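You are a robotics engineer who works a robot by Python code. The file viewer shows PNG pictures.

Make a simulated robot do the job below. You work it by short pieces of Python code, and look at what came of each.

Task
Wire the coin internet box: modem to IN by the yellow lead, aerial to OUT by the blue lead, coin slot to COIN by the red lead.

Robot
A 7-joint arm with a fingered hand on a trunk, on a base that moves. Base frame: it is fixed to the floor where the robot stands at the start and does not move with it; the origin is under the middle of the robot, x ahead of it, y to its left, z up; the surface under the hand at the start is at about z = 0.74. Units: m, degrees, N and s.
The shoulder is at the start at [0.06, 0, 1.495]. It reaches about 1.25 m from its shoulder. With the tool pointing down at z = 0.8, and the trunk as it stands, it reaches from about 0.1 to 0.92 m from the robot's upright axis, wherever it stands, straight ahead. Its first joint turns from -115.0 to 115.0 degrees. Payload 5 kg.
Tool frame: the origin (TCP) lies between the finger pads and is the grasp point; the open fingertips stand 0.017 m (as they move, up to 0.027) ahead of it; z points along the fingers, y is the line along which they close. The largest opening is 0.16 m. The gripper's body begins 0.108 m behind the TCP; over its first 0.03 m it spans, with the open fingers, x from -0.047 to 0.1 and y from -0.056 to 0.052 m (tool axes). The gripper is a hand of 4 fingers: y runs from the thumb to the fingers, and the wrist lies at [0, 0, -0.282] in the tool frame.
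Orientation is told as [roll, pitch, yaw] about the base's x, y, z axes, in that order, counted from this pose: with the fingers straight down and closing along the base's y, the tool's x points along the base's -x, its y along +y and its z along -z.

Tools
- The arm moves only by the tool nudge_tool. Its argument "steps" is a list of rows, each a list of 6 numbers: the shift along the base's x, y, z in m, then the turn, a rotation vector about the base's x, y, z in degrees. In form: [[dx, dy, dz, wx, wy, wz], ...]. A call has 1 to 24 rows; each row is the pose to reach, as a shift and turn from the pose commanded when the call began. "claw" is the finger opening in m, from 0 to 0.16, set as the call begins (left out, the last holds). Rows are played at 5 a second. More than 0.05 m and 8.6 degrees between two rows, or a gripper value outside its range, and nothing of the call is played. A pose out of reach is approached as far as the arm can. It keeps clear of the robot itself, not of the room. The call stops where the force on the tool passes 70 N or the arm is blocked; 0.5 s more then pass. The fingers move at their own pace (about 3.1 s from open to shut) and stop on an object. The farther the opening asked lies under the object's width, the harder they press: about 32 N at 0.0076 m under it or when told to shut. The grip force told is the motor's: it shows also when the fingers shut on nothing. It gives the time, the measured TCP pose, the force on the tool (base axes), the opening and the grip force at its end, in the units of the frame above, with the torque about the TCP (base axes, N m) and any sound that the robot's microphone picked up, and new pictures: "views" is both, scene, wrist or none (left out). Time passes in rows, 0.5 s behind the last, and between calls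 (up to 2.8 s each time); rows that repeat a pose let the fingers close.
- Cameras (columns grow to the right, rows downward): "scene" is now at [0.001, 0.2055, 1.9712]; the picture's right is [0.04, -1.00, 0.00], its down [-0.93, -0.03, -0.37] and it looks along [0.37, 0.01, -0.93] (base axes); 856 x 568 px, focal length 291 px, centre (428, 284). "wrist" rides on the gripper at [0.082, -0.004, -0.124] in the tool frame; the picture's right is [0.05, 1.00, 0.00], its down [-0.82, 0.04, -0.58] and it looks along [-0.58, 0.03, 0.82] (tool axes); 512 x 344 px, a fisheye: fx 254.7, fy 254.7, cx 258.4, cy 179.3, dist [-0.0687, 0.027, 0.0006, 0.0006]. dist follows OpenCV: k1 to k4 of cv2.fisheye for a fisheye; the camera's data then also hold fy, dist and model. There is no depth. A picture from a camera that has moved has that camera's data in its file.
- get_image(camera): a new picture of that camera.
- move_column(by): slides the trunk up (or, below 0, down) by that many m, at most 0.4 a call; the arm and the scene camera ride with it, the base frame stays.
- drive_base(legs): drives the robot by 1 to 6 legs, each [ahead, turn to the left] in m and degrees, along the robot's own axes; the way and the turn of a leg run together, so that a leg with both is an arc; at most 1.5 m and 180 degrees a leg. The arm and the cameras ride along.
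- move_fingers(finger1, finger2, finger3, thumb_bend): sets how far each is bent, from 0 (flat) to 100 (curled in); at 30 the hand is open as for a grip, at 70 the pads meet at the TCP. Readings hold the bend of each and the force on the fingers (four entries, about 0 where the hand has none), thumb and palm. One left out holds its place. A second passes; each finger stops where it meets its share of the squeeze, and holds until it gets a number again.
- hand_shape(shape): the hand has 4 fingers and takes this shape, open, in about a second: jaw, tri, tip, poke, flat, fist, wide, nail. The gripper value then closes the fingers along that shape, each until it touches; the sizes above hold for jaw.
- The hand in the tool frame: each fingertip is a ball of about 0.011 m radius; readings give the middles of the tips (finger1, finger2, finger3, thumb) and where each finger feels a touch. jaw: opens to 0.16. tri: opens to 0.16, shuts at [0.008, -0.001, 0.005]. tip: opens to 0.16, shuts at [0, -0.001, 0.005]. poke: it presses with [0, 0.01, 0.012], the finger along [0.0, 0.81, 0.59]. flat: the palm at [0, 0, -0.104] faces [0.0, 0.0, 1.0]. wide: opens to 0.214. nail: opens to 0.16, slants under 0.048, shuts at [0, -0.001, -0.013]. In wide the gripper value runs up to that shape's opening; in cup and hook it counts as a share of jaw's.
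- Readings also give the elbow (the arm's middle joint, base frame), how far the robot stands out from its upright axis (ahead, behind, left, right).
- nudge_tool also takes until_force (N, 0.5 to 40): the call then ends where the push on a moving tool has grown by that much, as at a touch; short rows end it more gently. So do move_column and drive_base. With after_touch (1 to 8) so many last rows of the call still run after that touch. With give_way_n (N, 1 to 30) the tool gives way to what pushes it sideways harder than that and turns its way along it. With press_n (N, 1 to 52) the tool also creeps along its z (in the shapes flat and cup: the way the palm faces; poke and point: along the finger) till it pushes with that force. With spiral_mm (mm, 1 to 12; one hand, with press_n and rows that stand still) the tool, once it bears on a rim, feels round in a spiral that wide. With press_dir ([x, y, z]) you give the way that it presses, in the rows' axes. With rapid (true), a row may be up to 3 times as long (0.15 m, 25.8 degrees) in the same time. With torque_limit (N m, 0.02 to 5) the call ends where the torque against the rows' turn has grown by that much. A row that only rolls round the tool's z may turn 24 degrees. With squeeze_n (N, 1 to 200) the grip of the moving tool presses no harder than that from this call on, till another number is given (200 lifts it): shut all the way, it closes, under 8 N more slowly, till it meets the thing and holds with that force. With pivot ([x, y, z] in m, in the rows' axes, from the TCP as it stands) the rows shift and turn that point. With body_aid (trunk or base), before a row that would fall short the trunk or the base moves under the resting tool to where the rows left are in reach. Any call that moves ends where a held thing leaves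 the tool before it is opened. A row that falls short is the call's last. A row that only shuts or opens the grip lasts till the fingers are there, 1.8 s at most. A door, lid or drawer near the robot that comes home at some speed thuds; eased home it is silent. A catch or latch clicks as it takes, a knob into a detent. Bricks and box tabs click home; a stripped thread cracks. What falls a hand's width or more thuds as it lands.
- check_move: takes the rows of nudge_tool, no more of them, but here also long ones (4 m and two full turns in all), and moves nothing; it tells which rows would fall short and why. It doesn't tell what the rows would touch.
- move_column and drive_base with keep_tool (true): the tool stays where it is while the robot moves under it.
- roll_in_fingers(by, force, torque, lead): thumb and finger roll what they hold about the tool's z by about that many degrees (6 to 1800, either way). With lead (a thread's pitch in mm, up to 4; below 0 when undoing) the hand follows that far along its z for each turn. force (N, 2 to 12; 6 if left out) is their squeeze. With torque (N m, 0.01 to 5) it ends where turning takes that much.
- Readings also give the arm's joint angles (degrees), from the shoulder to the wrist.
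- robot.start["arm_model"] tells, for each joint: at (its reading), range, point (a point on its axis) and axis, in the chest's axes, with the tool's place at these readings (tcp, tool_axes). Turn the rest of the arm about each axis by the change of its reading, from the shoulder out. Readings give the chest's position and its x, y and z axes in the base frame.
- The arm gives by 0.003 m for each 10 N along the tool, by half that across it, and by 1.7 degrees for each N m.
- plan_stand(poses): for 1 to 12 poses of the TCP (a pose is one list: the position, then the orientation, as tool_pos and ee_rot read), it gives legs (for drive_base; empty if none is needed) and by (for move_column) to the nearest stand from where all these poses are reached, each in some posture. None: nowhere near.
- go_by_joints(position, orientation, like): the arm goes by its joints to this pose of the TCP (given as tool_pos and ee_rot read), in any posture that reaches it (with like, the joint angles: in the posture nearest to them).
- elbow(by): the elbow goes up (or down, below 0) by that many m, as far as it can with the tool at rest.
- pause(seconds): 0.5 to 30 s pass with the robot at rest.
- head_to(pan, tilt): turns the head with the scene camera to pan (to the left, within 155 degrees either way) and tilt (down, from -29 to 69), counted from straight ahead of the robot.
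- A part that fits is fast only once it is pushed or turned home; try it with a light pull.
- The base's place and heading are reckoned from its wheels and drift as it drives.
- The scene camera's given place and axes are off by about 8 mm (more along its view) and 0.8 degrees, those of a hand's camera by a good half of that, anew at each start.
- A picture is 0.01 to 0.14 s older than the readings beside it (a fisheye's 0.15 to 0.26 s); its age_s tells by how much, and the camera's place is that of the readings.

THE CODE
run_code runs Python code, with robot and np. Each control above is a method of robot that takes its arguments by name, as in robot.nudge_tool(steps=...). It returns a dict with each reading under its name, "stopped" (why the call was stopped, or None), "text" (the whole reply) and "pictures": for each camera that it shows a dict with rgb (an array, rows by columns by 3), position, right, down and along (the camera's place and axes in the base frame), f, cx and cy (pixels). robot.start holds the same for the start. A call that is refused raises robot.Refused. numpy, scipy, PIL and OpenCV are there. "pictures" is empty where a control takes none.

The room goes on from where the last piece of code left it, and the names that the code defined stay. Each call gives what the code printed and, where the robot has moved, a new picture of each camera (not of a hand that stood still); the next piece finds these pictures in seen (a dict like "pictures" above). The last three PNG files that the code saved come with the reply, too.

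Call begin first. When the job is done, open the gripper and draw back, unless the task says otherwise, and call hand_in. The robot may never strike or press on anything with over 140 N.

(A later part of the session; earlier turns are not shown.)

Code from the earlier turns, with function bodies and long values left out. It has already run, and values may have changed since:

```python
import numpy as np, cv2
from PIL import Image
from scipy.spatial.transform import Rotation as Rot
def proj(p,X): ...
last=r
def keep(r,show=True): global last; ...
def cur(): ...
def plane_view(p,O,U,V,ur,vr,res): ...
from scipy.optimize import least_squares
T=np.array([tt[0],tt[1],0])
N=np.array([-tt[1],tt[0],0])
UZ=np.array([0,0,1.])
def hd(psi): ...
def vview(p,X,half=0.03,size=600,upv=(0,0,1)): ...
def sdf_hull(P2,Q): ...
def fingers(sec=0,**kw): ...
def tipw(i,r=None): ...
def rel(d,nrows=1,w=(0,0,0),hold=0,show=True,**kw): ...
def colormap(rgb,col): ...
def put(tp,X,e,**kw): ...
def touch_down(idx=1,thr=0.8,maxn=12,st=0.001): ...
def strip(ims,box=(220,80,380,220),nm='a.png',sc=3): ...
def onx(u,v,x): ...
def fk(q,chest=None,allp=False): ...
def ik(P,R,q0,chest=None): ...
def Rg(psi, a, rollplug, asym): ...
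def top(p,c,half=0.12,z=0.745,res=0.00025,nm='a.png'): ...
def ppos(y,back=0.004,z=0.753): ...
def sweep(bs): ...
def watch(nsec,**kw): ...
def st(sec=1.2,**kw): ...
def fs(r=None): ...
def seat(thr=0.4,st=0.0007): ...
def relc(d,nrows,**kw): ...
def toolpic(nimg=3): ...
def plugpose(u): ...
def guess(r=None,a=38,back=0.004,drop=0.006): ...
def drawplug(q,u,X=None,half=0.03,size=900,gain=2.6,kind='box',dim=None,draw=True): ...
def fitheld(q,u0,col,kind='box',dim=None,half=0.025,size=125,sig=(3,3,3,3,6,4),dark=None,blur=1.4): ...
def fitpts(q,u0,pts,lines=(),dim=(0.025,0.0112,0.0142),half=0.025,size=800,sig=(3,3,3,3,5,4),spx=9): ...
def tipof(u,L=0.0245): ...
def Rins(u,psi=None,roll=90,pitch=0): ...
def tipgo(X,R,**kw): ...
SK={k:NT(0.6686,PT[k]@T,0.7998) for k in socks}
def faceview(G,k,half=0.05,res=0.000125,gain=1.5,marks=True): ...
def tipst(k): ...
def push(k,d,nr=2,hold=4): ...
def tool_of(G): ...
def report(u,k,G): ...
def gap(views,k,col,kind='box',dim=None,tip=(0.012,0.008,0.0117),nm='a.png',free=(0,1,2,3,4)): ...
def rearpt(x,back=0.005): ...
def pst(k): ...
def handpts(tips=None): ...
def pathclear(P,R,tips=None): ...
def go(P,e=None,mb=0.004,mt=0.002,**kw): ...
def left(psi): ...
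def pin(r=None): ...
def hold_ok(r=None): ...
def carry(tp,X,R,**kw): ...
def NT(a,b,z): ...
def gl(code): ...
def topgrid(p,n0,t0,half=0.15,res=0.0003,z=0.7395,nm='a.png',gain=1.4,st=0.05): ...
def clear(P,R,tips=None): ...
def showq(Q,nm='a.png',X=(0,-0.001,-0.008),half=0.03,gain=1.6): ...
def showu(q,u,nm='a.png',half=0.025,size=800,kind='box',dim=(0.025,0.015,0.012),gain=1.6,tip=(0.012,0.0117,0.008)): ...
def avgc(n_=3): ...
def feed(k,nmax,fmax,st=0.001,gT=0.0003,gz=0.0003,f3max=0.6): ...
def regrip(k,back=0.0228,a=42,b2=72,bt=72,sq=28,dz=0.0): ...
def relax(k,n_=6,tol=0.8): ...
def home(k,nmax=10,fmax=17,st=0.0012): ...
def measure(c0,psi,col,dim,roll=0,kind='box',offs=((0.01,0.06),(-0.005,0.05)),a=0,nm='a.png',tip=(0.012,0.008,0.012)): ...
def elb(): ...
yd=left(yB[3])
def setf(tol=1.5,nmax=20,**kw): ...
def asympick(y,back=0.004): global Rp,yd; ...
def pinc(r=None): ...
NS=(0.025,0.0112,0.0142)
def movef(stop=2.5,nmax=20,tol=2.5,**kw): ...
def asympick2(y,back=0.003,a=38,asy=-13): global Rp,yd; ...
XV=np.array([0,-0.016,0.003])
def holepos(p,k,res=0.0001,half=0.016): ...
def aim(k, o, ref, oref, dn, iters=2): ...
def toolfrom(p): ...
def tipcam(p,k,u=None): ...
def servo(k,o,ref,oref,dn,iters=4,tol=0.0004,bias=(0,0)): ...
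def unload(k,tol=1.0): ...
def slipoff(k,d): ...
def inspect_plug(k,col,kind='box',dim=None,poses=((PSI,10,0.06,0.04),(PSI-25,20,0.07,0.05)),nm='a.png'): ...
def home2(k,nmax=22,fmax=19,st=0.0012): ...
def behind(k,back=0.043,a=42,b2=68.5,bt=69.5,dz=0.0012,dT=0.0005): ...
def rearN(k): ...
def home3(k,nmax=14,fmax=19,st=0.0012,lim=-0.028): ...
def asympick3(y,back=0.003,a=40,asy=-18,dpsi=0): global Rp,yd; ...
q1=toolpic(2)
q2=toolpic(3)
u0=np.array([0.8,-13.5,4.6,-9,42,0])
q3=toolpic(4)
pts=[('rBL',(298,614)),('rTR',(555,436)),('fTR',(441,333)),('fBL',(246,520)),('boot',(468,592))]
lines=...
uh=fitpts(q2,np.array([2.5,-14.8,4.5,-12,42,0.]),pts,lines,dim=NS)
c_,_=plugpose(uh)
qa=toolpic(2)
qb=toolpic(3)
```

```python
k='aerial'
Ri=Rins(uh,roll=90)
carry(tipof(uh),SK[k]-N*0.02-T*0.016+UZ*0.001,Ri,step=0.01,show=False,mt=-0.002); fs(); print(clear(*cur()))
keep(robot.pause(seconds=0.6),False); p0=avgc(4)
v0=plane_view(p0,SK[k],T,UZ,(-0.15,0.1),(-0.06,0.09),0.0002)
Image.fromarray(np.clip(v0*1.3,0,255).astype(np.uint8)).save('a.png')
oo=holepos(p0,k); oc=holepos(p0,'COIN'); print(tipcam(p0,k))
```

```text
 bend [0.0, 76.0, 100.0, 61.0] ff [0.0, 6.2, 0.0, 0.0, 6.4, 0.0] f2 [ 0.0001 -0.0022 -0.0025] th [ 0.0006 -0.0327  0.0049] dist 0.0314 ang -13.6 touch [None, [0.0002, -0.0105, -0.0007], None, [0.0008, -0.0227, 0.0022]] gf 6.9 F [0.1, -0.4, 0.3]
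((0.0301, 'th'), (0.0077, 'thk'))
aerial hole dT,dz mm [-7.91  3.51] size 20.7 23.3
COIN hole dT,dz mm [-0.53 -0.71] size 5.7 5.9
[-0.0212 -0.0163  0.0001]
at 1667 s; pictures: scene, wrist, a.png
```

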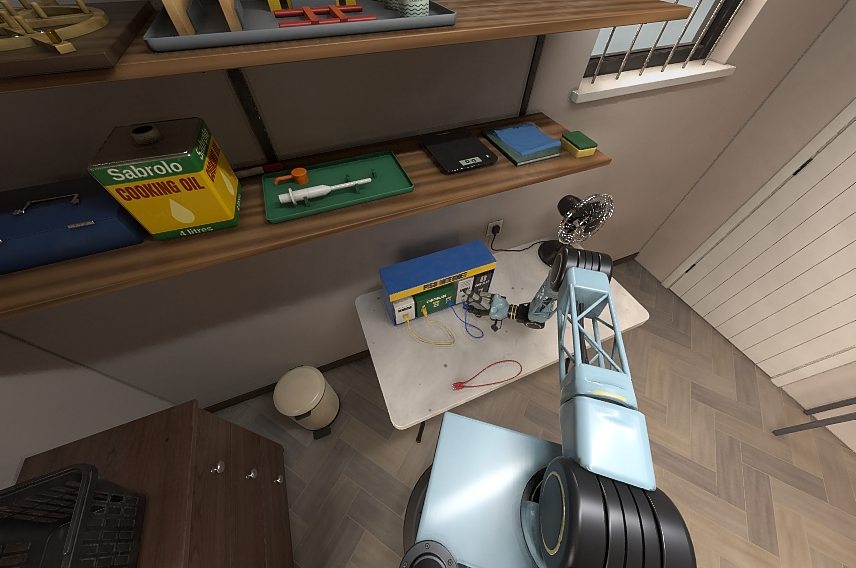

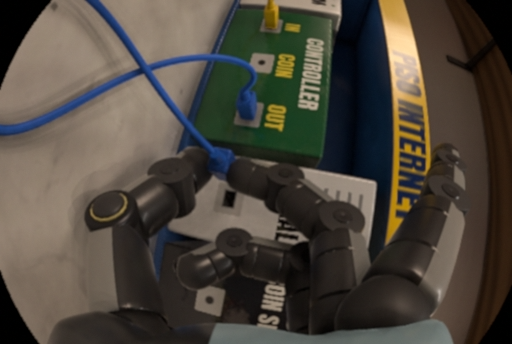

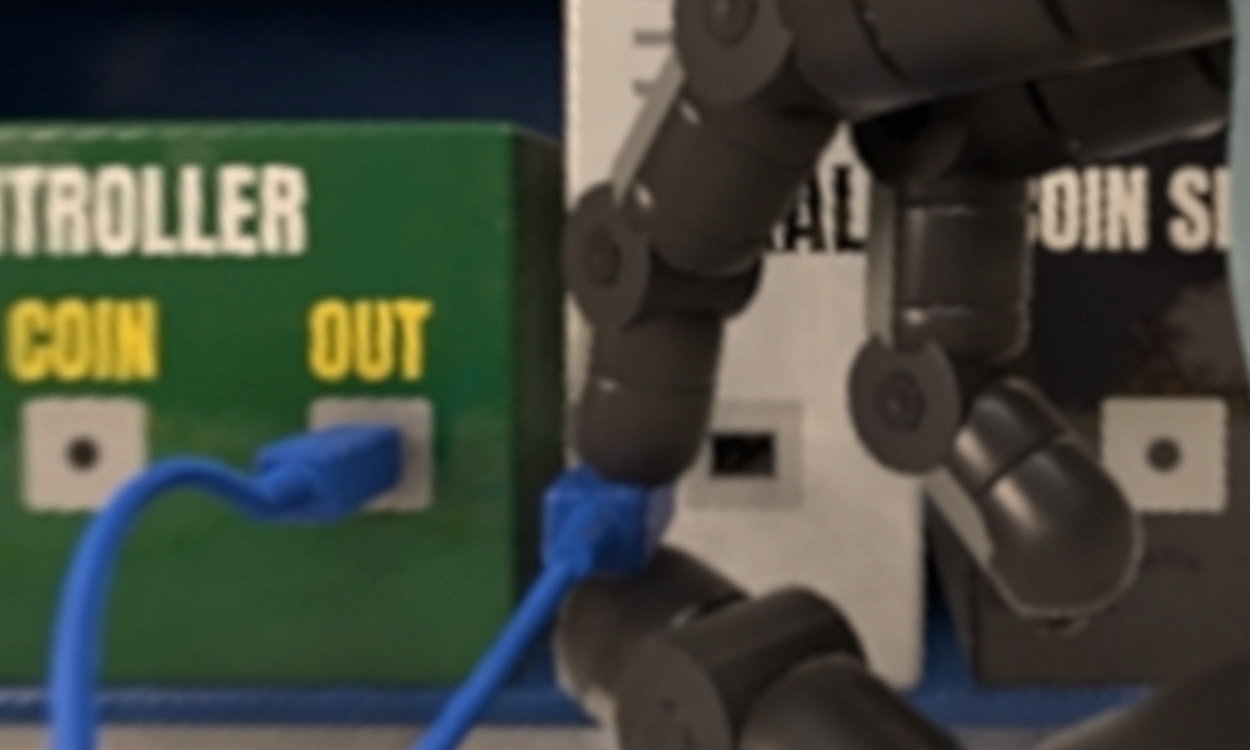

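```python
def patch(p,k,reg,res=0.0001,pad=0):
    return plane_view(p,SK[k],T,UZ,(reg[0]-pad,reg[1]+pad),(reg[2]-pad,reg[3]+pad),res).astype(np.float32)
def tshift(p,pref,k,reg,pad=0.005,res=0.0001):
    a=patch(pref,k,reg,res); b=patch(p,k,reg,res,pad)
    m=cv2.matchTemplate(b,a,cv2.TM_CCOEFF_NORMED); iy,ix=np.unravel_index(m.argmax(),m.shape)
    return np.array([ix*res-pad,pad-iy*res]),float(m.max())
def holewin(p,k,w=0.0085,h=0.007,c=(0,0),res=0.0001):
    g=patch(p,k,(c[0]-w,c[0]+w,c[1]-h,c[1]+h),res).mean(2); lo=np.percentile(g,8); hi=np.percentile(g,80)
    m=(g<(lo+hi)/2).astype(np.uint8); nl,lab=cv2.connectedComponents(m); mm=lab==lab[g.shape[0]//2,g.shape[1]//2]; yy,xx=np.nonzero(mm)
    o=np.array([c[0]-w+xx.mean()*res,c[1]+h-yy.mean()*res]); print(k,'hole',(o*1000).round(2),'size',round(np.ptp(xx)*res*1000,1),round(np.ptp(yy)*res*1000,1)); return o
def servo2(k,o,pref,regs,dn,iters=4,tol=0.0004,bias=(0,0)):
    for i in range(iters):
        keep(robot.pause(seconds=0.5),False); p=avgc(2); S=[tshift(p,pref,k,r) for r in regs]
        print('   shifts',[((s*1000).round(1).tolist(),round(c,2)) for s,c in S]); good=[s for s,c in S if c>0.8]
        if not good: raise RuntimeError('no mark')
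        m=tipcam(p,k)-[0,*(o+np.mean(good,0))]-[0,*bias]; print('   miss N,T,z mm',(m*1000).round(2))
        if np.abs(m[1:]).max()<tol and (dn is None or abs(m[0]+dn)<0.0015): return m,p
        if np.abs(m[1:]).max()>0.03: raise RuntimeError('bad')
        if i<iters-1: rel(-T*m[1]-UZ*m[2]+(0 if dn is None else N*(-dn-m[0])),max(2,int(np.abs(m).max()/0.003)),hold=4,show=False)
    return m,p
oo=holewin(p0,k,w=0.008,h=0.0062,c=(-0.0008,-0.0010))
regs=[(-0.091,-0.060,0.011,0.033),(-0.150,-0.115,0.011,0.033)]
carry(tipof(uh),SK[k]-N*0.012-T*0.001,Ri,step=0.006,show=False,mt=-0.002)
m,p=servo2(k,oo,p0,regs,0.006); print(clear(*cur()))
q4=toolpic(3); showu(q4,uh,nm='b.png',dim=NS,tip=(0.012,0.008,0.0117),gain=1.5)
Image.fromarray(np.clip(plane_view(p,SK[k],T,UZ,(-0.15,0.1),(-0.06,0.09),0.0002)*1.3,0,255).astype(np.uint8)).save('a.png')
```

```text
aerial hole [-1.68 -0.84] size 12.6 8.2
   shifts [([-0.3, 0.9], 0.99), ([-0.5, 0.9], 0.99)]
   miss N,T,z mm [-12.41   1.83   1.84]
   shifts [([0.3, 0.6], 0.99), ([0.3, 0.5], 0.99)]
   miss N,T,z mm [-4.92 -0.57 -0.14]
   shifts [([0.5, 0.3], 0.99), ([0.9, 0.3], 0.99)]
   miss N,T,z mm [-4.82 -1.04 -0.59]
   shifts [([1.1, 0.0], 1.0), ([1.0, -0.1], 0.99)]
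   miss N,T,z mm [-7.64  1.05  0.84]
((0.0142, 'th'), (0.008, 'thk'))
at 1674 s; pictures: scene, wrist, b.png, a.png
```

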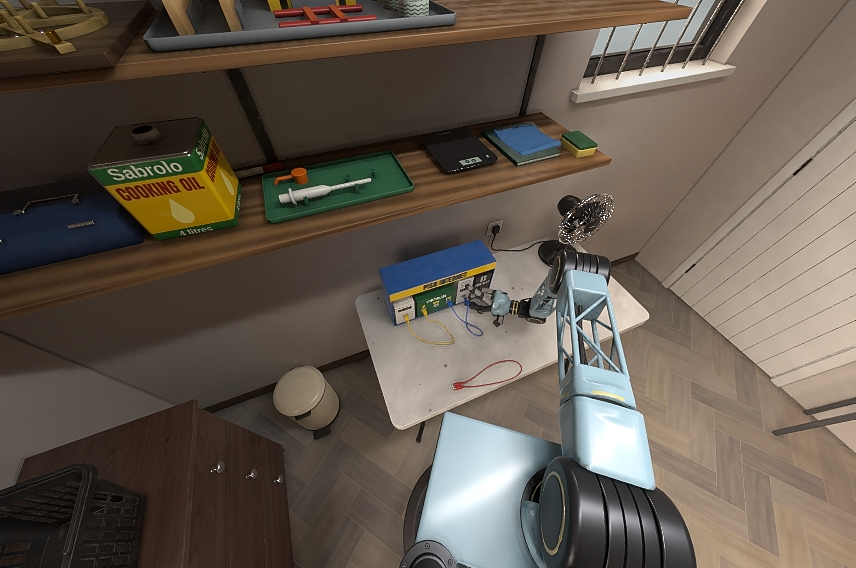

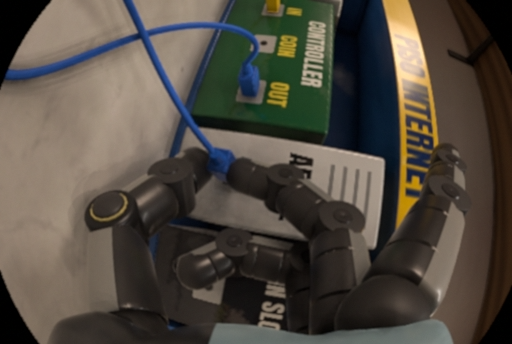

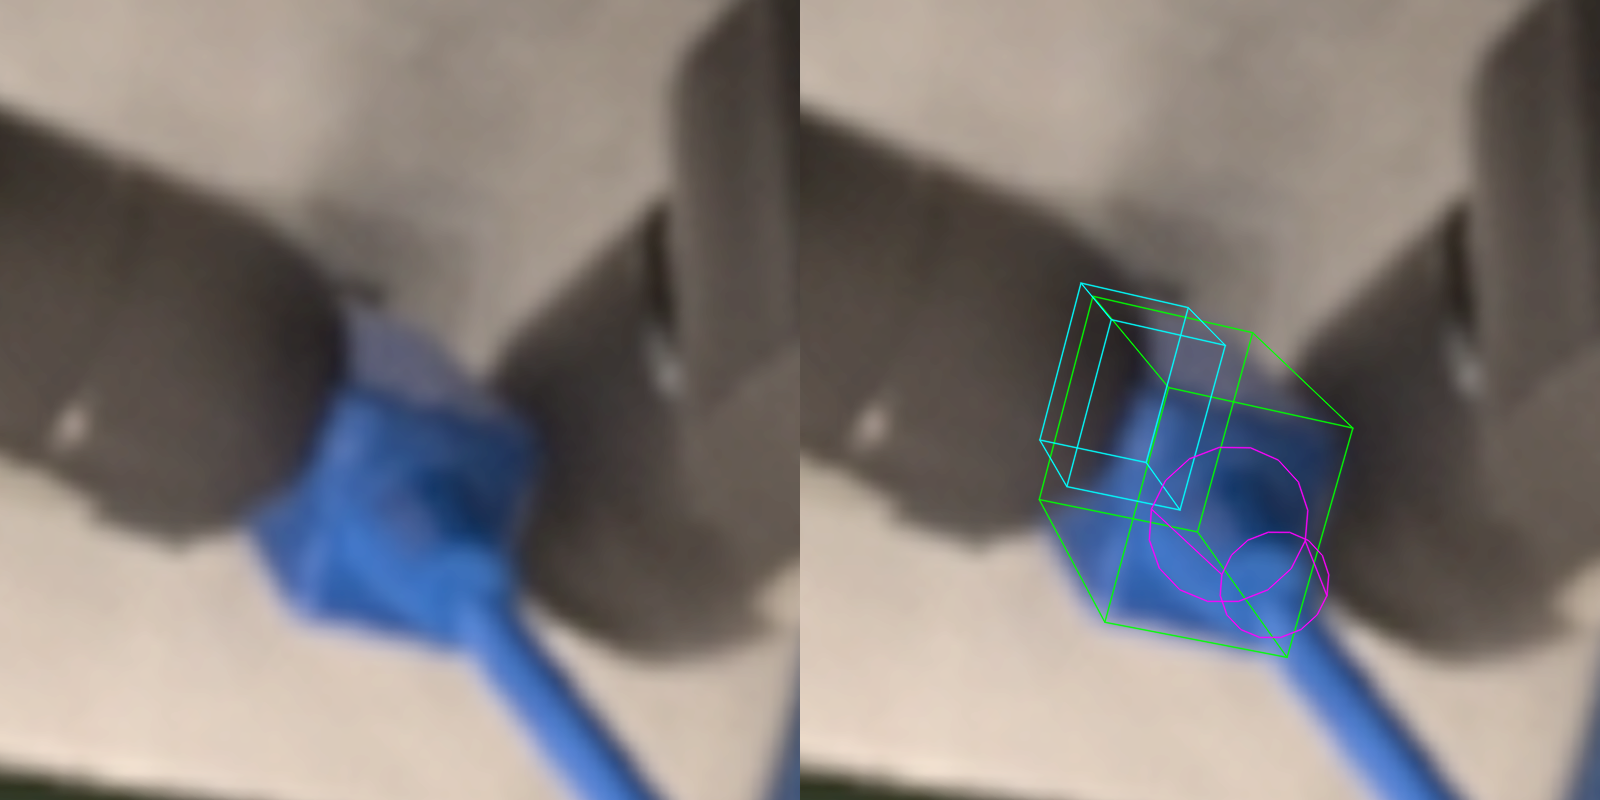

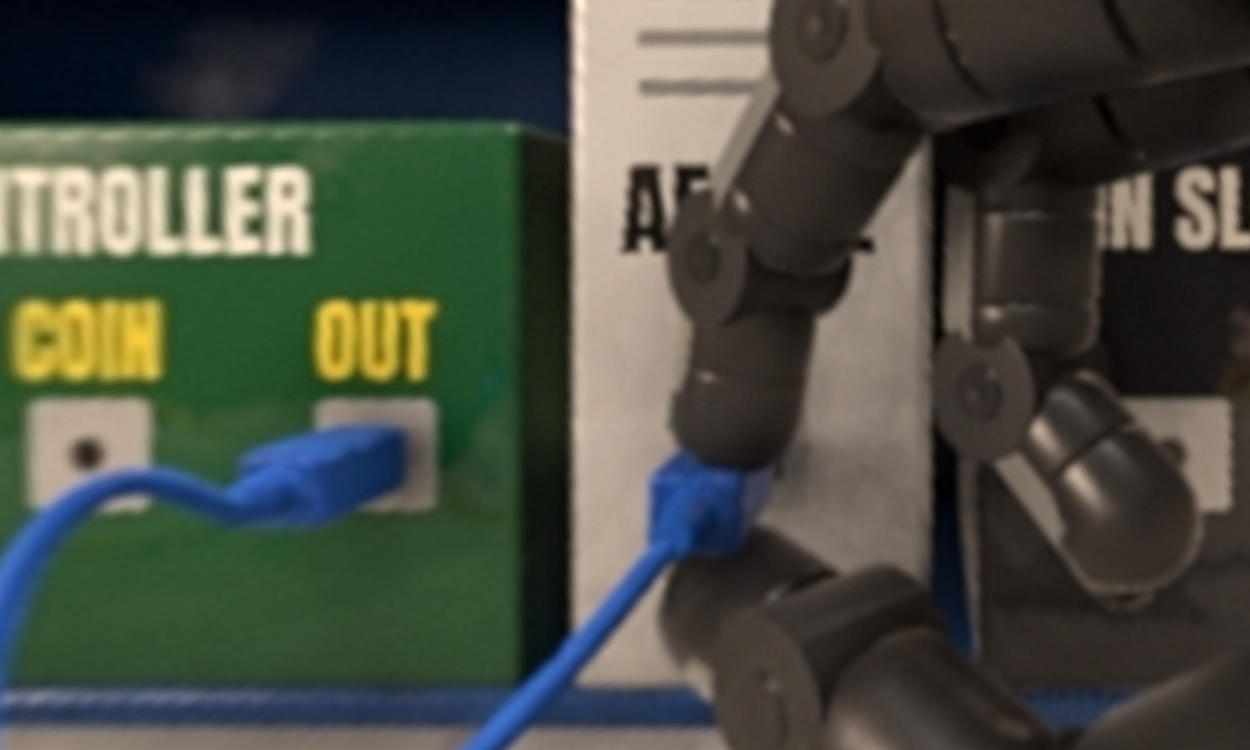

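```python
def refine(p,pref,k,regs,verbose=True):
    X=[];U=[];cs=[]
    for r in regs:
        s,c=tshift(p,pref,k,r); cs.append(round(c,2))
        if c<0.88: continue
        x=SK[k]+T*(r[0]+r[1])/2+UZ*(r[2]+r[3])/2; X.append(x); U.append(proj(p,(x+T*s[0]+UZ*s[1])[None])[0])
    X=np.array(X);U=np.array(U)
    def mk(z):
        q=dict(p); Rr=Rot.from_rotvec(np.radians(z[3:])).as_matrix(); q['position']=np.array(p['position'])+z[:3]/1000
        for a in('right','down','along'): q[a]=Rr@np.array(p[a])
        return q
    s=least_squares(lambda z:np.concatenate([((proj(mk(z),X)-U)/0.15).ravel(),z[:3]/2.0,z[3:]/0.4]),np.zeros(6),loss='soft_l1')
    if verbose: print('   refine',cs,'d',s.x.round(2),'rms px',round(float(np.sqrt(np.mean((s.fun[:-6]*0.15)**2))),2))
    if len(X)<2: raise RuntimeError('no marks')
    return mk(s.x)
def aim(k,o,pref,regs):
    keep(robot.pause(seconds=0.5),False); p=refine(avgc(2),pref,k,regs); m=tipcam(p,k)-[0,*o]; print('   miss N,T,z mm',(m*1000).round(2)); return m,p
def servo3(k,o,pref,regs,dn,iters=4,tol=0.0004,bias=(0,0),g=0.85):
    for i in range(iters):
        m,p=aim(k,o,pref,regs); m=m-[0,*bias]
        if np.abs(m[1:]).max()<tol and (dn is None or abs(m[0]+dn)<0.0015): return m,p
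        if np.abs(m[1:]).max()>0.03: raise RuntimeError('bad')
        if i<iters-1: rel(g*(-T*m[1]-UZ*m[2])+(0 if dn is None else N*(-dn-m[0])),max(2,int(np.abs(m).max()/0.003)),hold=4,show=False)
    return m,p
regs=[(-0.091,-0.060,0.011,0.033),(-0.150,-0.115,0.011,0.033),(-0.115,-0.085,0.037,0.060),(-0.145,-0.115,0.037,0.060),(0.075,0.094,0.038,0.059),(0.089,0.101,-0.002,0.015),(-0.056,-0.036,0.058,0.07)]
m,p=servo3(k,oo,p0,regs,0.004,iters=5)
```

```text
Traceback (most recent call last):
  File "code206", line 20, in servo3
    m,p=aim(k,o,pref,regs); m=m-[0,*bias]
        ~~~^^^^^^^^^^^^^^^
  File "code206", line 17, in aim
    keep(robot.pause(seconds=0.5),False); p=refine(avgc(2),pref,k,regs); m=tipcam(p,k)-[0,*o]; print('   miss N,T,z mm',(m*1000).round(2)); return m,p
                                            ~~~~~~^^^^^^^^^^^^^^^^^^^^^
  File "code206", line 12, in refine
    s=least_squares(lambda z:np.concatenate([((proj(mk(z),X)-U)/0.15).ravel(),z[:3]/2.0,z[3:]/0.4]),np.zeros(6),loss='soft_l1')
  File "code206", line 12, in <lambda>
    s=least_squares(lambda z:np.concatenate([((proj(mk(z),X)-U)/0.15).ravel(),z[:3]/2.0,z[3:]/0.4]),np.zeros(6),loss='soft_l1')
                                               ~~~~~~~~~~~~~^~
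ValueError: operands could not be broadcast together with shapes (7,2) (7,)
at 1675 s; pictures: scene, wrist
```

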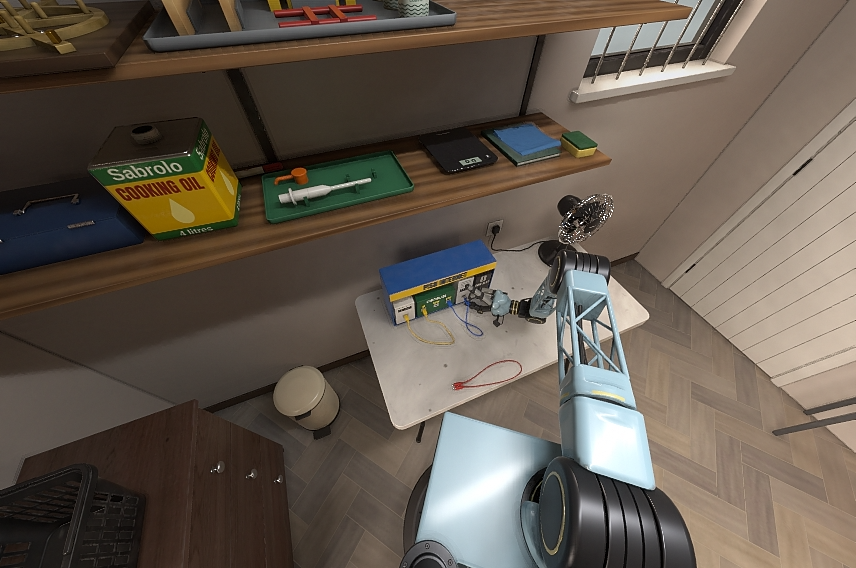

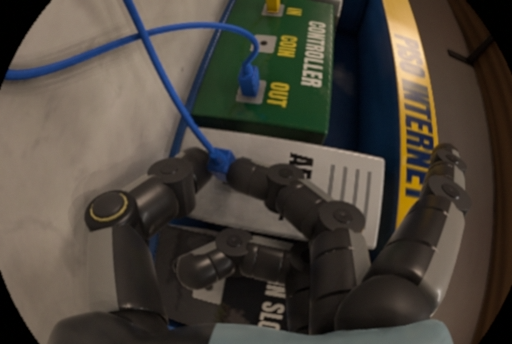

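```python
def refine(p,pref,k,regs,verbose=True):
    X=[];U=[];cs=[]
    for r in regs:
        s,c=tshift(p,pref,k,r); cs.append(round(c,2))
        if c<0.88: continue
        x=SK[k]+T*(r[0]+r[1])/2+UZ*(r[2]+r[3])/2; X.append(x); U.append(np.reshape(proj(p,(x+T*s[0]+UZ*s[1])[None]),2))
    if len(X)<2: raise RuntimeError('no marks %s'%cs)
    X=np.array(X);U=np.array(U)
    def mk(z):
        q=dict(p); Rr=Rot.from_rotvec(np.radians(z[3:])).as_matrix(); q['position']=np.array(p['position'])+z[:3]/1000
        for a in('right','down','along'): q[a]=Rr@np.array(p[a])
        return q
    s=least_squares(lambda z:np.concatenate([((proj(mk(z),X)-U)/0.15).ravel(),z[:3]/2.0,z[3:]/0.4]),np.zeros(6),loss='soft_l1')
    if verbose: print('   refine',cs,'d',s.x.round(2),'rms px',round(float(np.sqrt(np.mean((s.fun[:-6]*0.15)**2))),2))
    return mk(s.x)
m,p=servo3(k,oo,p0,regs,0.004,iters=5)
```

```text
refine [0.99, 0.99, 0.99, 0.98, 0.97, 0.96, 0.98] d [-1.42  1.29 -0.11  0.02 -0.03 -0.2 ] rms px 0.1
   miss N,T,z mm [-7.76  0.86  0.81]
   refine [0.99, 0.99, 0.99, 0.98, 0.94, 0.96, 0.98] d [-0.88  0.97 -0.62 -0.08 -0.05 -0.19] rms px 0.08
   miss N,T,z mm [-4.47  0.58 -0.64]
   refine [0.99, 0.99, 0.99, 0.98, 0.96, 0.96, 0.98] d [-1.4   1.43 -0.62  0.06 -0.05 -0.08] rms px 0.11
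   miss N,T,z mm [-3.86 -0.31  0.16]
at 1679 s; pictures: scene, wrist
```

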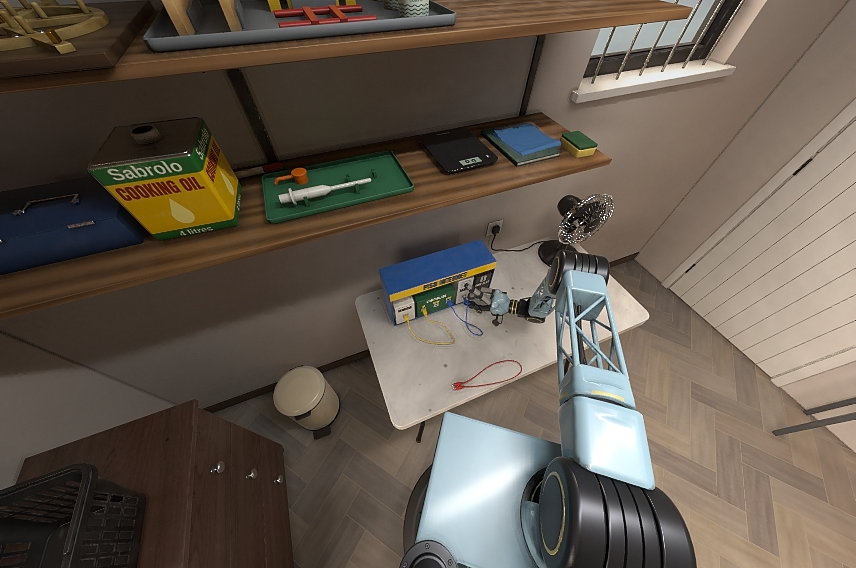

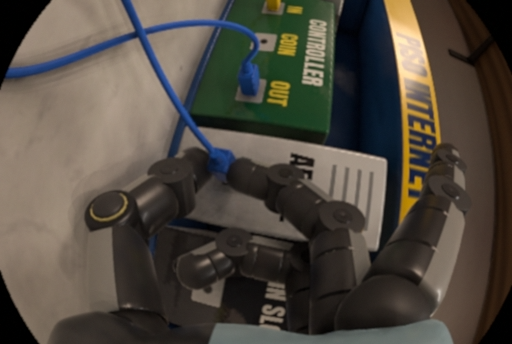

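```python
rel([0,0,0],hold=3,show=False)
F=feed(k,9,2.8)
m,p=aim(k,oo,p0,regs)
q5=toolpic(3); showu(q5,uh,nm='b.png',dim=NS,tip=(0.012,0.008,0.0117),gain=1.5)
```

```text
tip rel socket N,T,z mm -3.3 -1.9 0.1  F N,T,z -0.6 0.2 -0.2  M -0.0 -0.06 0.0 ff [0.0, 5.7, 0.0, 0.0, 6.2, 0.0] snd []
 tip rel socket N,T,z mm -1.4 -2.6 0.2  F N,T,z -1.3 0.4 -0.7  M -0.0 -0.03 -0.02 ff [0.0, 5.4, 0.0, 0.1, 6.2, 0.1] snd []
 tip rel socket N,T,z mm -0.5 -1.7 -0.2  F N,T,z -1.7 0.2 -0.9  M 0.06 -0.02 -0.02 ff [0.0, 6.8, 0.0, 0.0, 7.4, 0.0] snd []
 tip rel socket N,T,z mm -0.2 -1.6 -0.4  F N,T,z -3.2 0.5 -0.6  M 0.0 -0.02 -0.05 ff [0.0, 7.2, 0.1, 0.1, 7.6, 0.1] snd []
   refine [0.99, 0.99, 0.99, 0.97, 0.95, 0.96, 0.99] d [-1.57  0.21 -1.26 -0.03 -0.12 -0.16] rms px 0.1
   miss N,T,z mm [-0.85  0.09  0.07]
at 1684 s; pictures: scene, wrist, b.png
```

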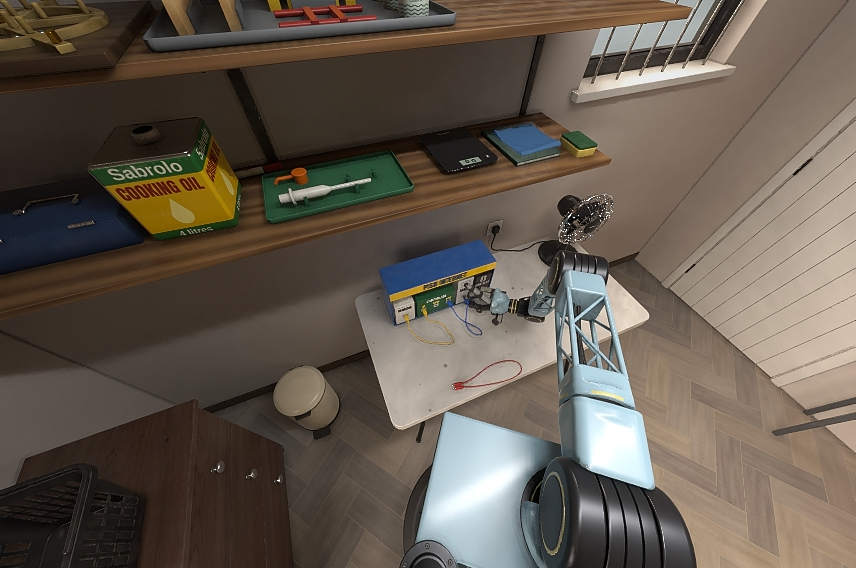

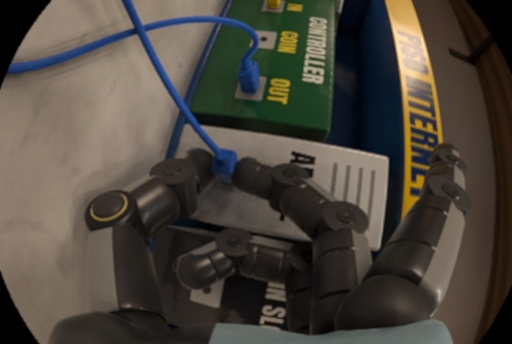

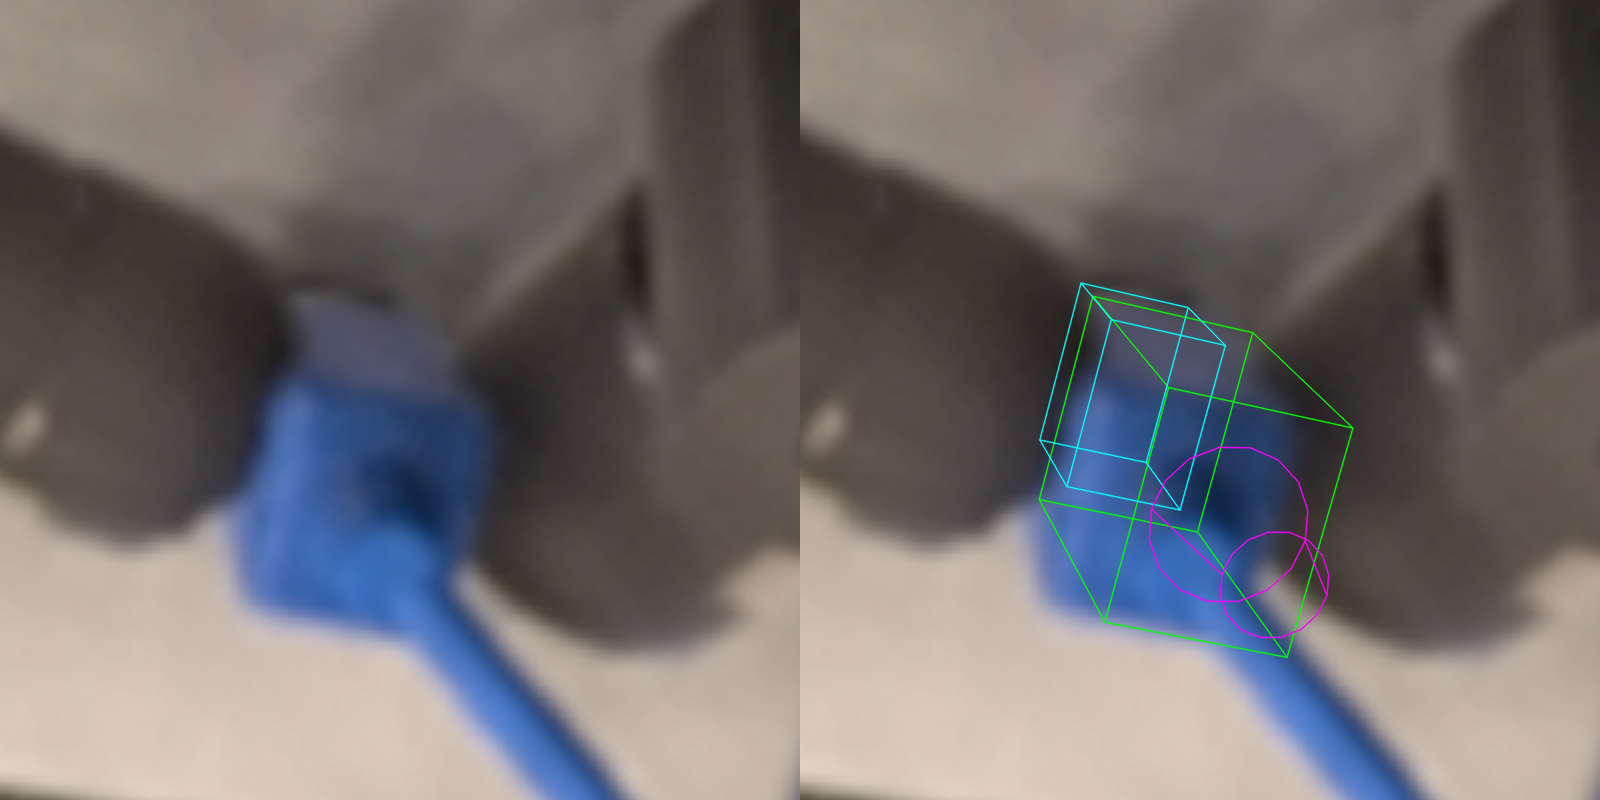

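```python
fs()
pts=[('rBL',(240,606)),('rTR',(500,418)),('rTL',(290,374)),('fTR',(430,322)),('fTL',(285,287)),('fBL',(226,510)),('boot',(400,573))]
lines=[('rBL','rBR',(300,620)),('rBL','rBR',(390,638)),('rTR','rBR',(478,500))]
u2=fitpts(q5,uh.copy(),pts,lines,dim=NS,sig=(1.5,3,1.5,4,5,8))
showu(q5,u2,nm='b.png',dim=NS,tip=(0.012,0.008,0.0117),gain=1.5)
def axinfo(u,p,k,o):
    P_,R_=toolfrom(p); c,Rp_=plugpose(u); a=R_@Rp_[:,0]; b=R_@Rp_[:,1]
    print('tip',((tipcam(p,k,u)-[0,*o])*1000).round(2),'axis yaw(+T),pitch(+up)',round(np.degrees(np.arctan2(a@T,a@N)),1),round(np.degrees(np.arcsin(a[2])),1),'y axis T,z',round(b@T,3),round(b[2],3))
axinfo(uh,p,k,oo); axinfo(u2,p,k,oo)
```

```text
bend [0.0, 75.0, 100.0, 61.0] ff [0.0, 7.2, 0.0, 0.0, 7.7, 0.0] f2 [ 0.001   0.0009 -0.002 ] th [-0.0004 -0.0301  0.0033] dist 0.0315 ang -9.7 touch [None, [0.0005, -0.007, -0.0007], None, [-0.001, -0.0199, 0.0017]] gf 7.2 F [-3.1, -2.3, -1.0]
held [  4.0028 -13.0429   4.0181 -10.7897  43.1457  -6.1346] sd [0.7173 0.2446 1.1294 1.7914 0.8335 1.3871] res [ 0.9  0.6 -0.4 -0.3  1.7  0.   0.9  0.7 -1.2  0.6  0.  -1.5 -0.6 -0.4 -0.2 -0.2 -0.6  0.   0.7 -0.4  0.5  0.  -0.5]
tip [-0.85  0.09  0.07] axis yaw(+T),pitch(+up) -0.1 -0.1 y axis T,z 0.007 1.0
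tip [-1.09  0.14 -0.08] axis yaw(+T),pitch(+up) -0.1 -5.7 y axis T,z -0.02 0.995
at 1684 s; pictures: b.png
```

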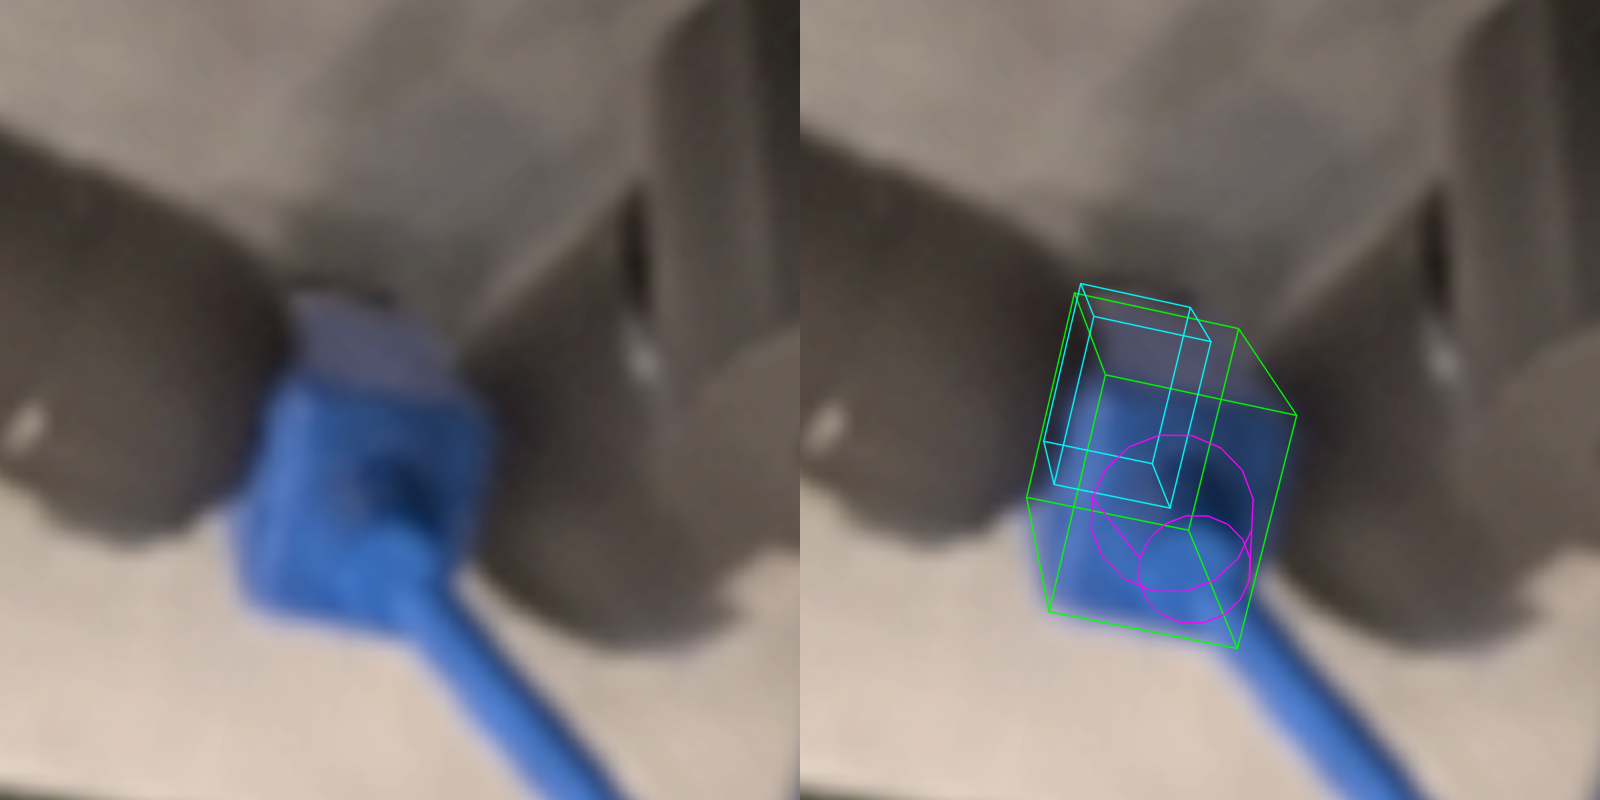

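```python
for i in range(3):
    push(k,-UZ*0.0008,nr=1,hold=3); f=np.array(last['fingertips']); print('     ',f[1],f[3])
q6=toolpic(3); showu(q6,u2,nm='b.png',dim=NS,tip=(0.012,0.008,0.0117),gain=1.5)
m,p=aim(k,oo,p0,regs)
```

```text
tip rel socket N,T,z mm 0.8 -3.1 -1.0  F N,T,z -2.7 0.0 0.4  M -0.03 0.03 0.0 ff [0.0, 4.8, 0.0, 0.0, 4.1, 0.1] snd []
      [-0.001  -0.0032 -0.0027] [-0.0005 -0.034   0.0066]
 tip rel socket N,T,z mm 0.7 -2.9 -1.2  F N,T,z -0.2 -0.2 -0.2  M 0.03 0.01 0.0 ff [0.0, 2.3, 0.0, 0.0, 2.8, 0.0] snd []
      [ 0.0006 -0.0013 -0.003 ] [-0.0004 -0.0332  0.0053]
 tip rel socket N,T,z mm 1.8 -2.6 -2.2  F N,T,z -0.1 0.1 0.2  M 0.0 -0.04 0.01 ff [0.0, 2.7, 0.0, 0.1, 3.2, 0.1] snd []
      [ 0.0005  0.0004 -0.0024] [ 0.0003 -0.0317  0.0036]
   refine [0.99, 0.99, 0.99, 0.97, 0.91, 0.96, 0.99] d [-1.1  -0.02 -0.53  0.02 -0.07 -0.14] rms px 0.12
   miss N,T,z mm [ 0.74 -0.48 -2.07]
at 1689 s; pictures: scene, wrist, b.png
```

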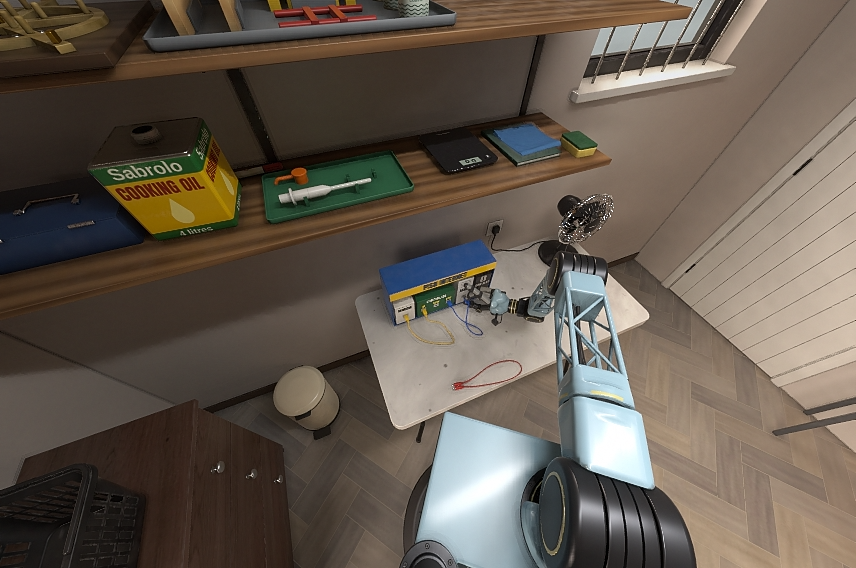

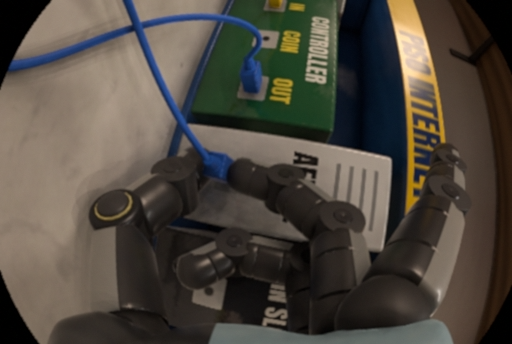

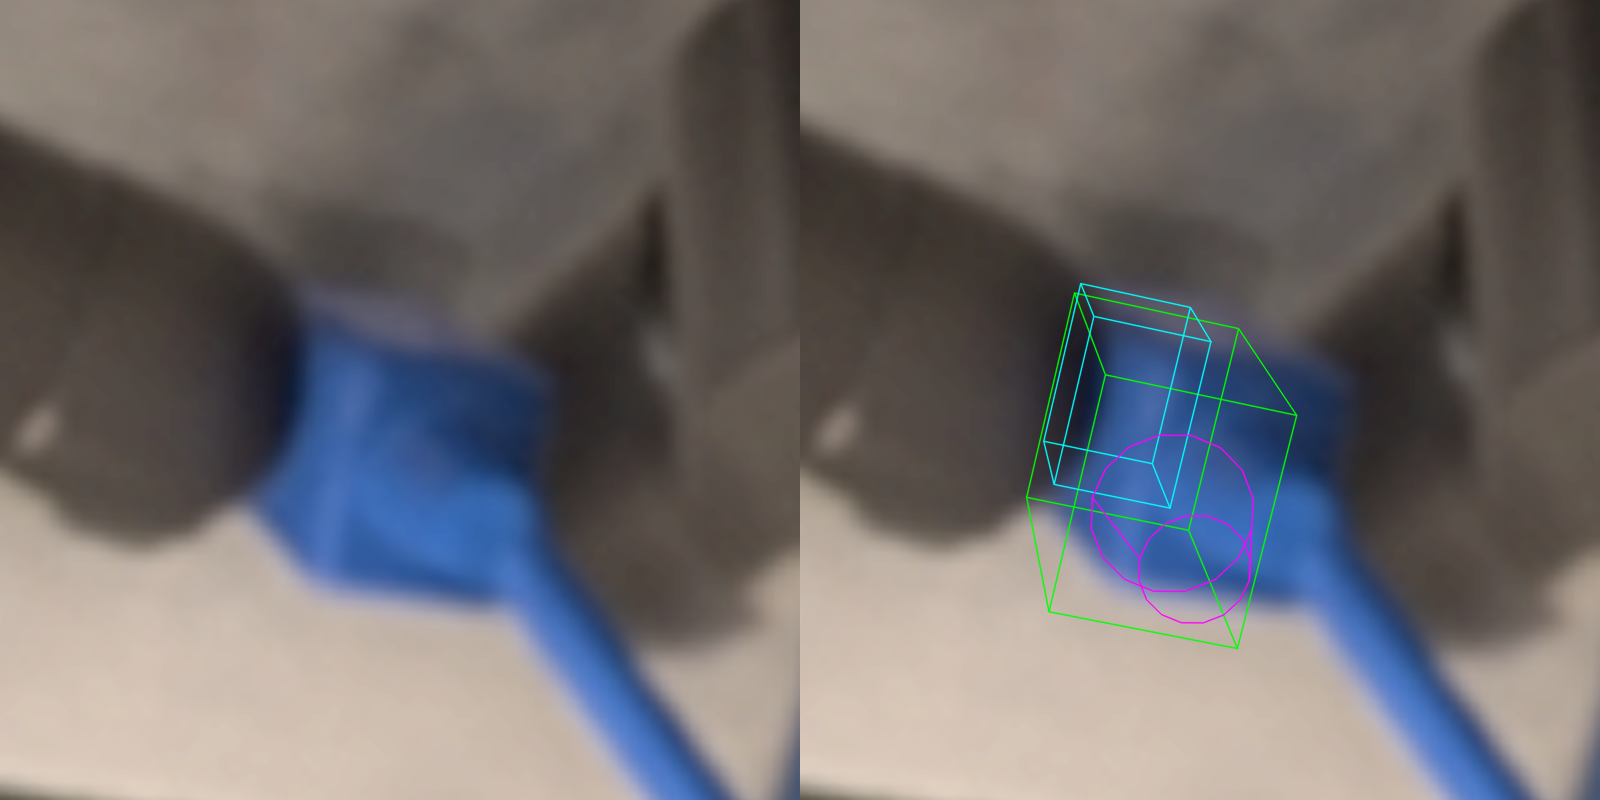

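```python
fs()
pts=[('rBL',(314,596)),('rTR',(563,375)),('rTL',(364,338)),('fBL',(245,500)),('boot',(490,522))]
lines=[('rBL','rBR',(380,600)),('rBL','rBR',(480,607)),('rTR','rBR',(545,450)),('fTL','fTR',(330,285)),('fTL','fTR',(410,305))]
u3=fitpts(q6,u2.copy(),pts,lines,dim=NS,sig=(3,3,3,5,10,8))
showu(q6,u3,nm='b.png',dim=NS,tip=(0.012,0.008,0.0117),gain=1.8)
axinfo(u3,p,k,oo)
ps=robot.get_image(camera='scene')
pc=ps['pictures']['scene'] if 'pictures' in ps else ps
Image.fromarray(np.clip(vview(pc,SK[k]-N*0.015,0.06,700)*1.3,0,255).astype(np.uint8)).save('a.png')
```

```text
bend [0.0, 76.0, 100.0, 62.0] ff [0.0, 6.3, 0.0, 0.1, 6.4, 0.0] f2 [-0.0004 -0.0021 -0.0026] th [ 0.0004 -0.0322  0.0062] dist 0.0314 ang -16.3 touch [None, [-0.0006, -0.0082, 0.001], None, [0.0001, -0.022, 0.0031]] gf 6.2 F [-0.7, 0.3, -0.4]
held [  4.3881 -15.1393   0.742   -8.8841  47.2165   0.3922] sd [1.1098 0.3744 1.6861 2.0119 0.7005 2.0383] res [ 0.5 -0.9 -0.4 -0.2  0.5  0.3  0.2 -0.6 -0.1  0.2  0.5 -0.9 -0.3 -0.8  0.3  0.1 -0.7 -1.1  0.4  0.4  0.8]
tip [-2.18  0.19 -1.49] axis yaw(+T),pitch(+up) -4.2 -0.7 y axis T,z -0.044 0.999
at 1689 s; pictures: b.png, a.png
```

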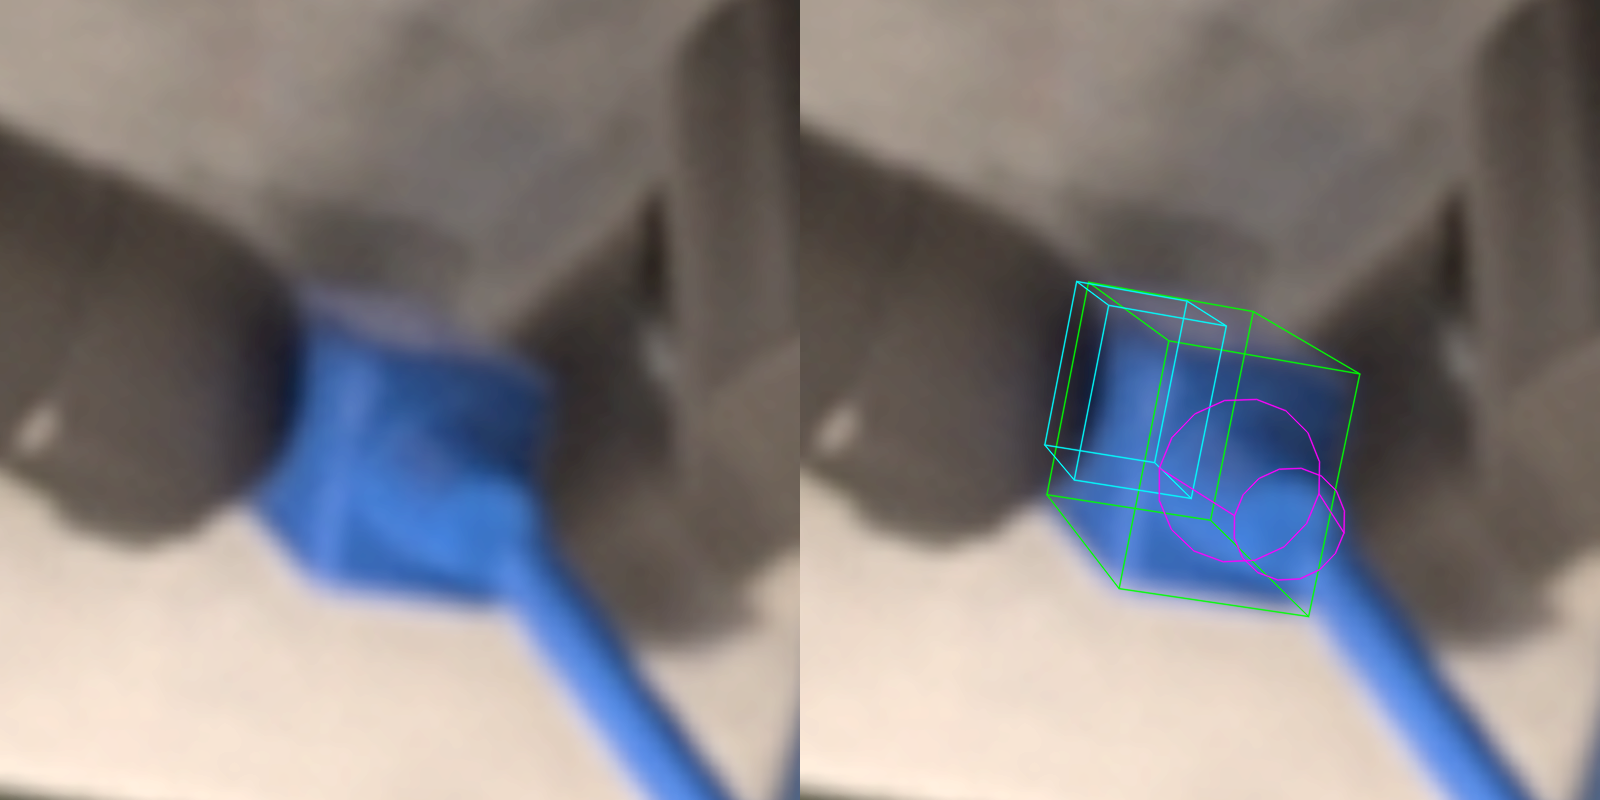

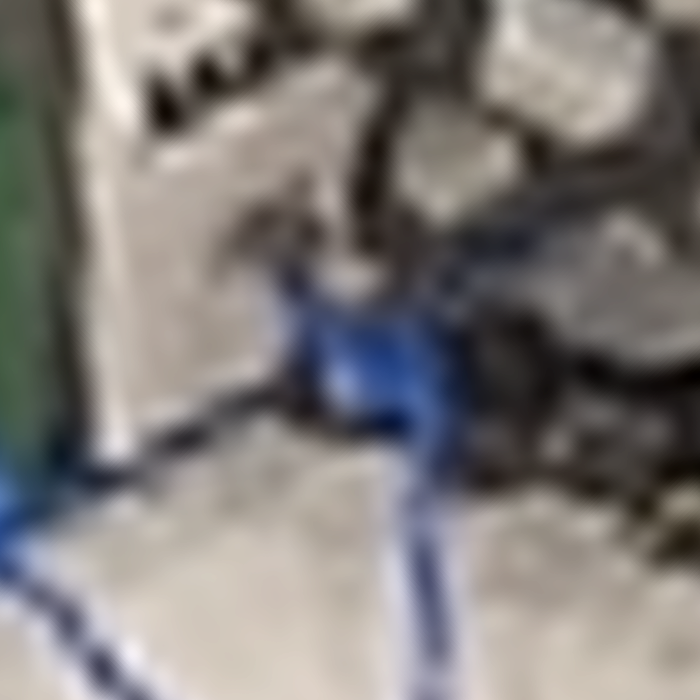

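```python
push(k,-N*0.004,nr=2,hold=2); fs()
uh=u3.copy(); Ri=Rins(uh,roll=90)
P_,R_=cur(); Xt=P_+R_@tipof(uh)
carry(tipof(uh),Xt+UZ*0.0015,Ri,step=0.003,astep=1.5,show=False,mt=-0.002); fs(); print(clear(*cur()))
m,p=aim(k,oo,p0,regs)
q7=toolpic(5); showu(q7,uh,nm='b.png',dim=NS,tip=(0.012,0.008,0.0117),gain=1.8)
cam=np.array(p['position'])-SK[k]; print('ray slope T,z',cam@T/(cam@N),cam[2]/(cam@N))
```

```text
tip rel socket N,T,z mm -3.1 -0.9 -4.1  F N,T,z 0.3 0.3 -0.3  M -0.0 0.04 0.01 ff [0.1, 6.3, 0.0, 0.1, 6.5, 0.0] snd []
 bend [0.0, 76.0, 100.0, 62.0] ff [0.1, 6.3, 0.0, 0.1, 6.5, 0.0] f2 [-0.0004 -0.0021 -0.0026] th [ 0.0004 -0.0322  0.0062] dist 0.0314 ang -16.3 touch [None, [0.0002, -0.0098, 0.0013], None, [-0.0002, -0.0215, 0.003]] gf 6.2 F [0.3, 0.5, -0.2]
 bend [0.0, 76.0, 100.0, 62.0] ff [0.0, 6.3, 0.0, 0.0, 6.5, 0.0] f2 [-0.0004 -0.0021 -0.0026] th [ 0.0004 -0.0322  0.0062] dist 0.0314 ang -16.3 touch [None, [-0.0003, -0.0101, 0.0012], None, [0.0004, -0.0219, 0.0028]] gf 6.7 F [0.5, 0.6, -0.9]
((0.0108, 'th'), (0.0024, 'thk'))
   refine [0.99, 0.99, 0.99, 0.98, 0.77, 0.97, 0.99] d [-0.85 -0.12 -0.71  0.04  0.02 -0.1 ] rms px 0.04
   miss N,T,z mm [-6.49  1.32 -0.54]
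ray slope T,z -0.11997460963701889 -0.20773748243822734
at 1691 s; pictures: scene, wrist, b.png
```

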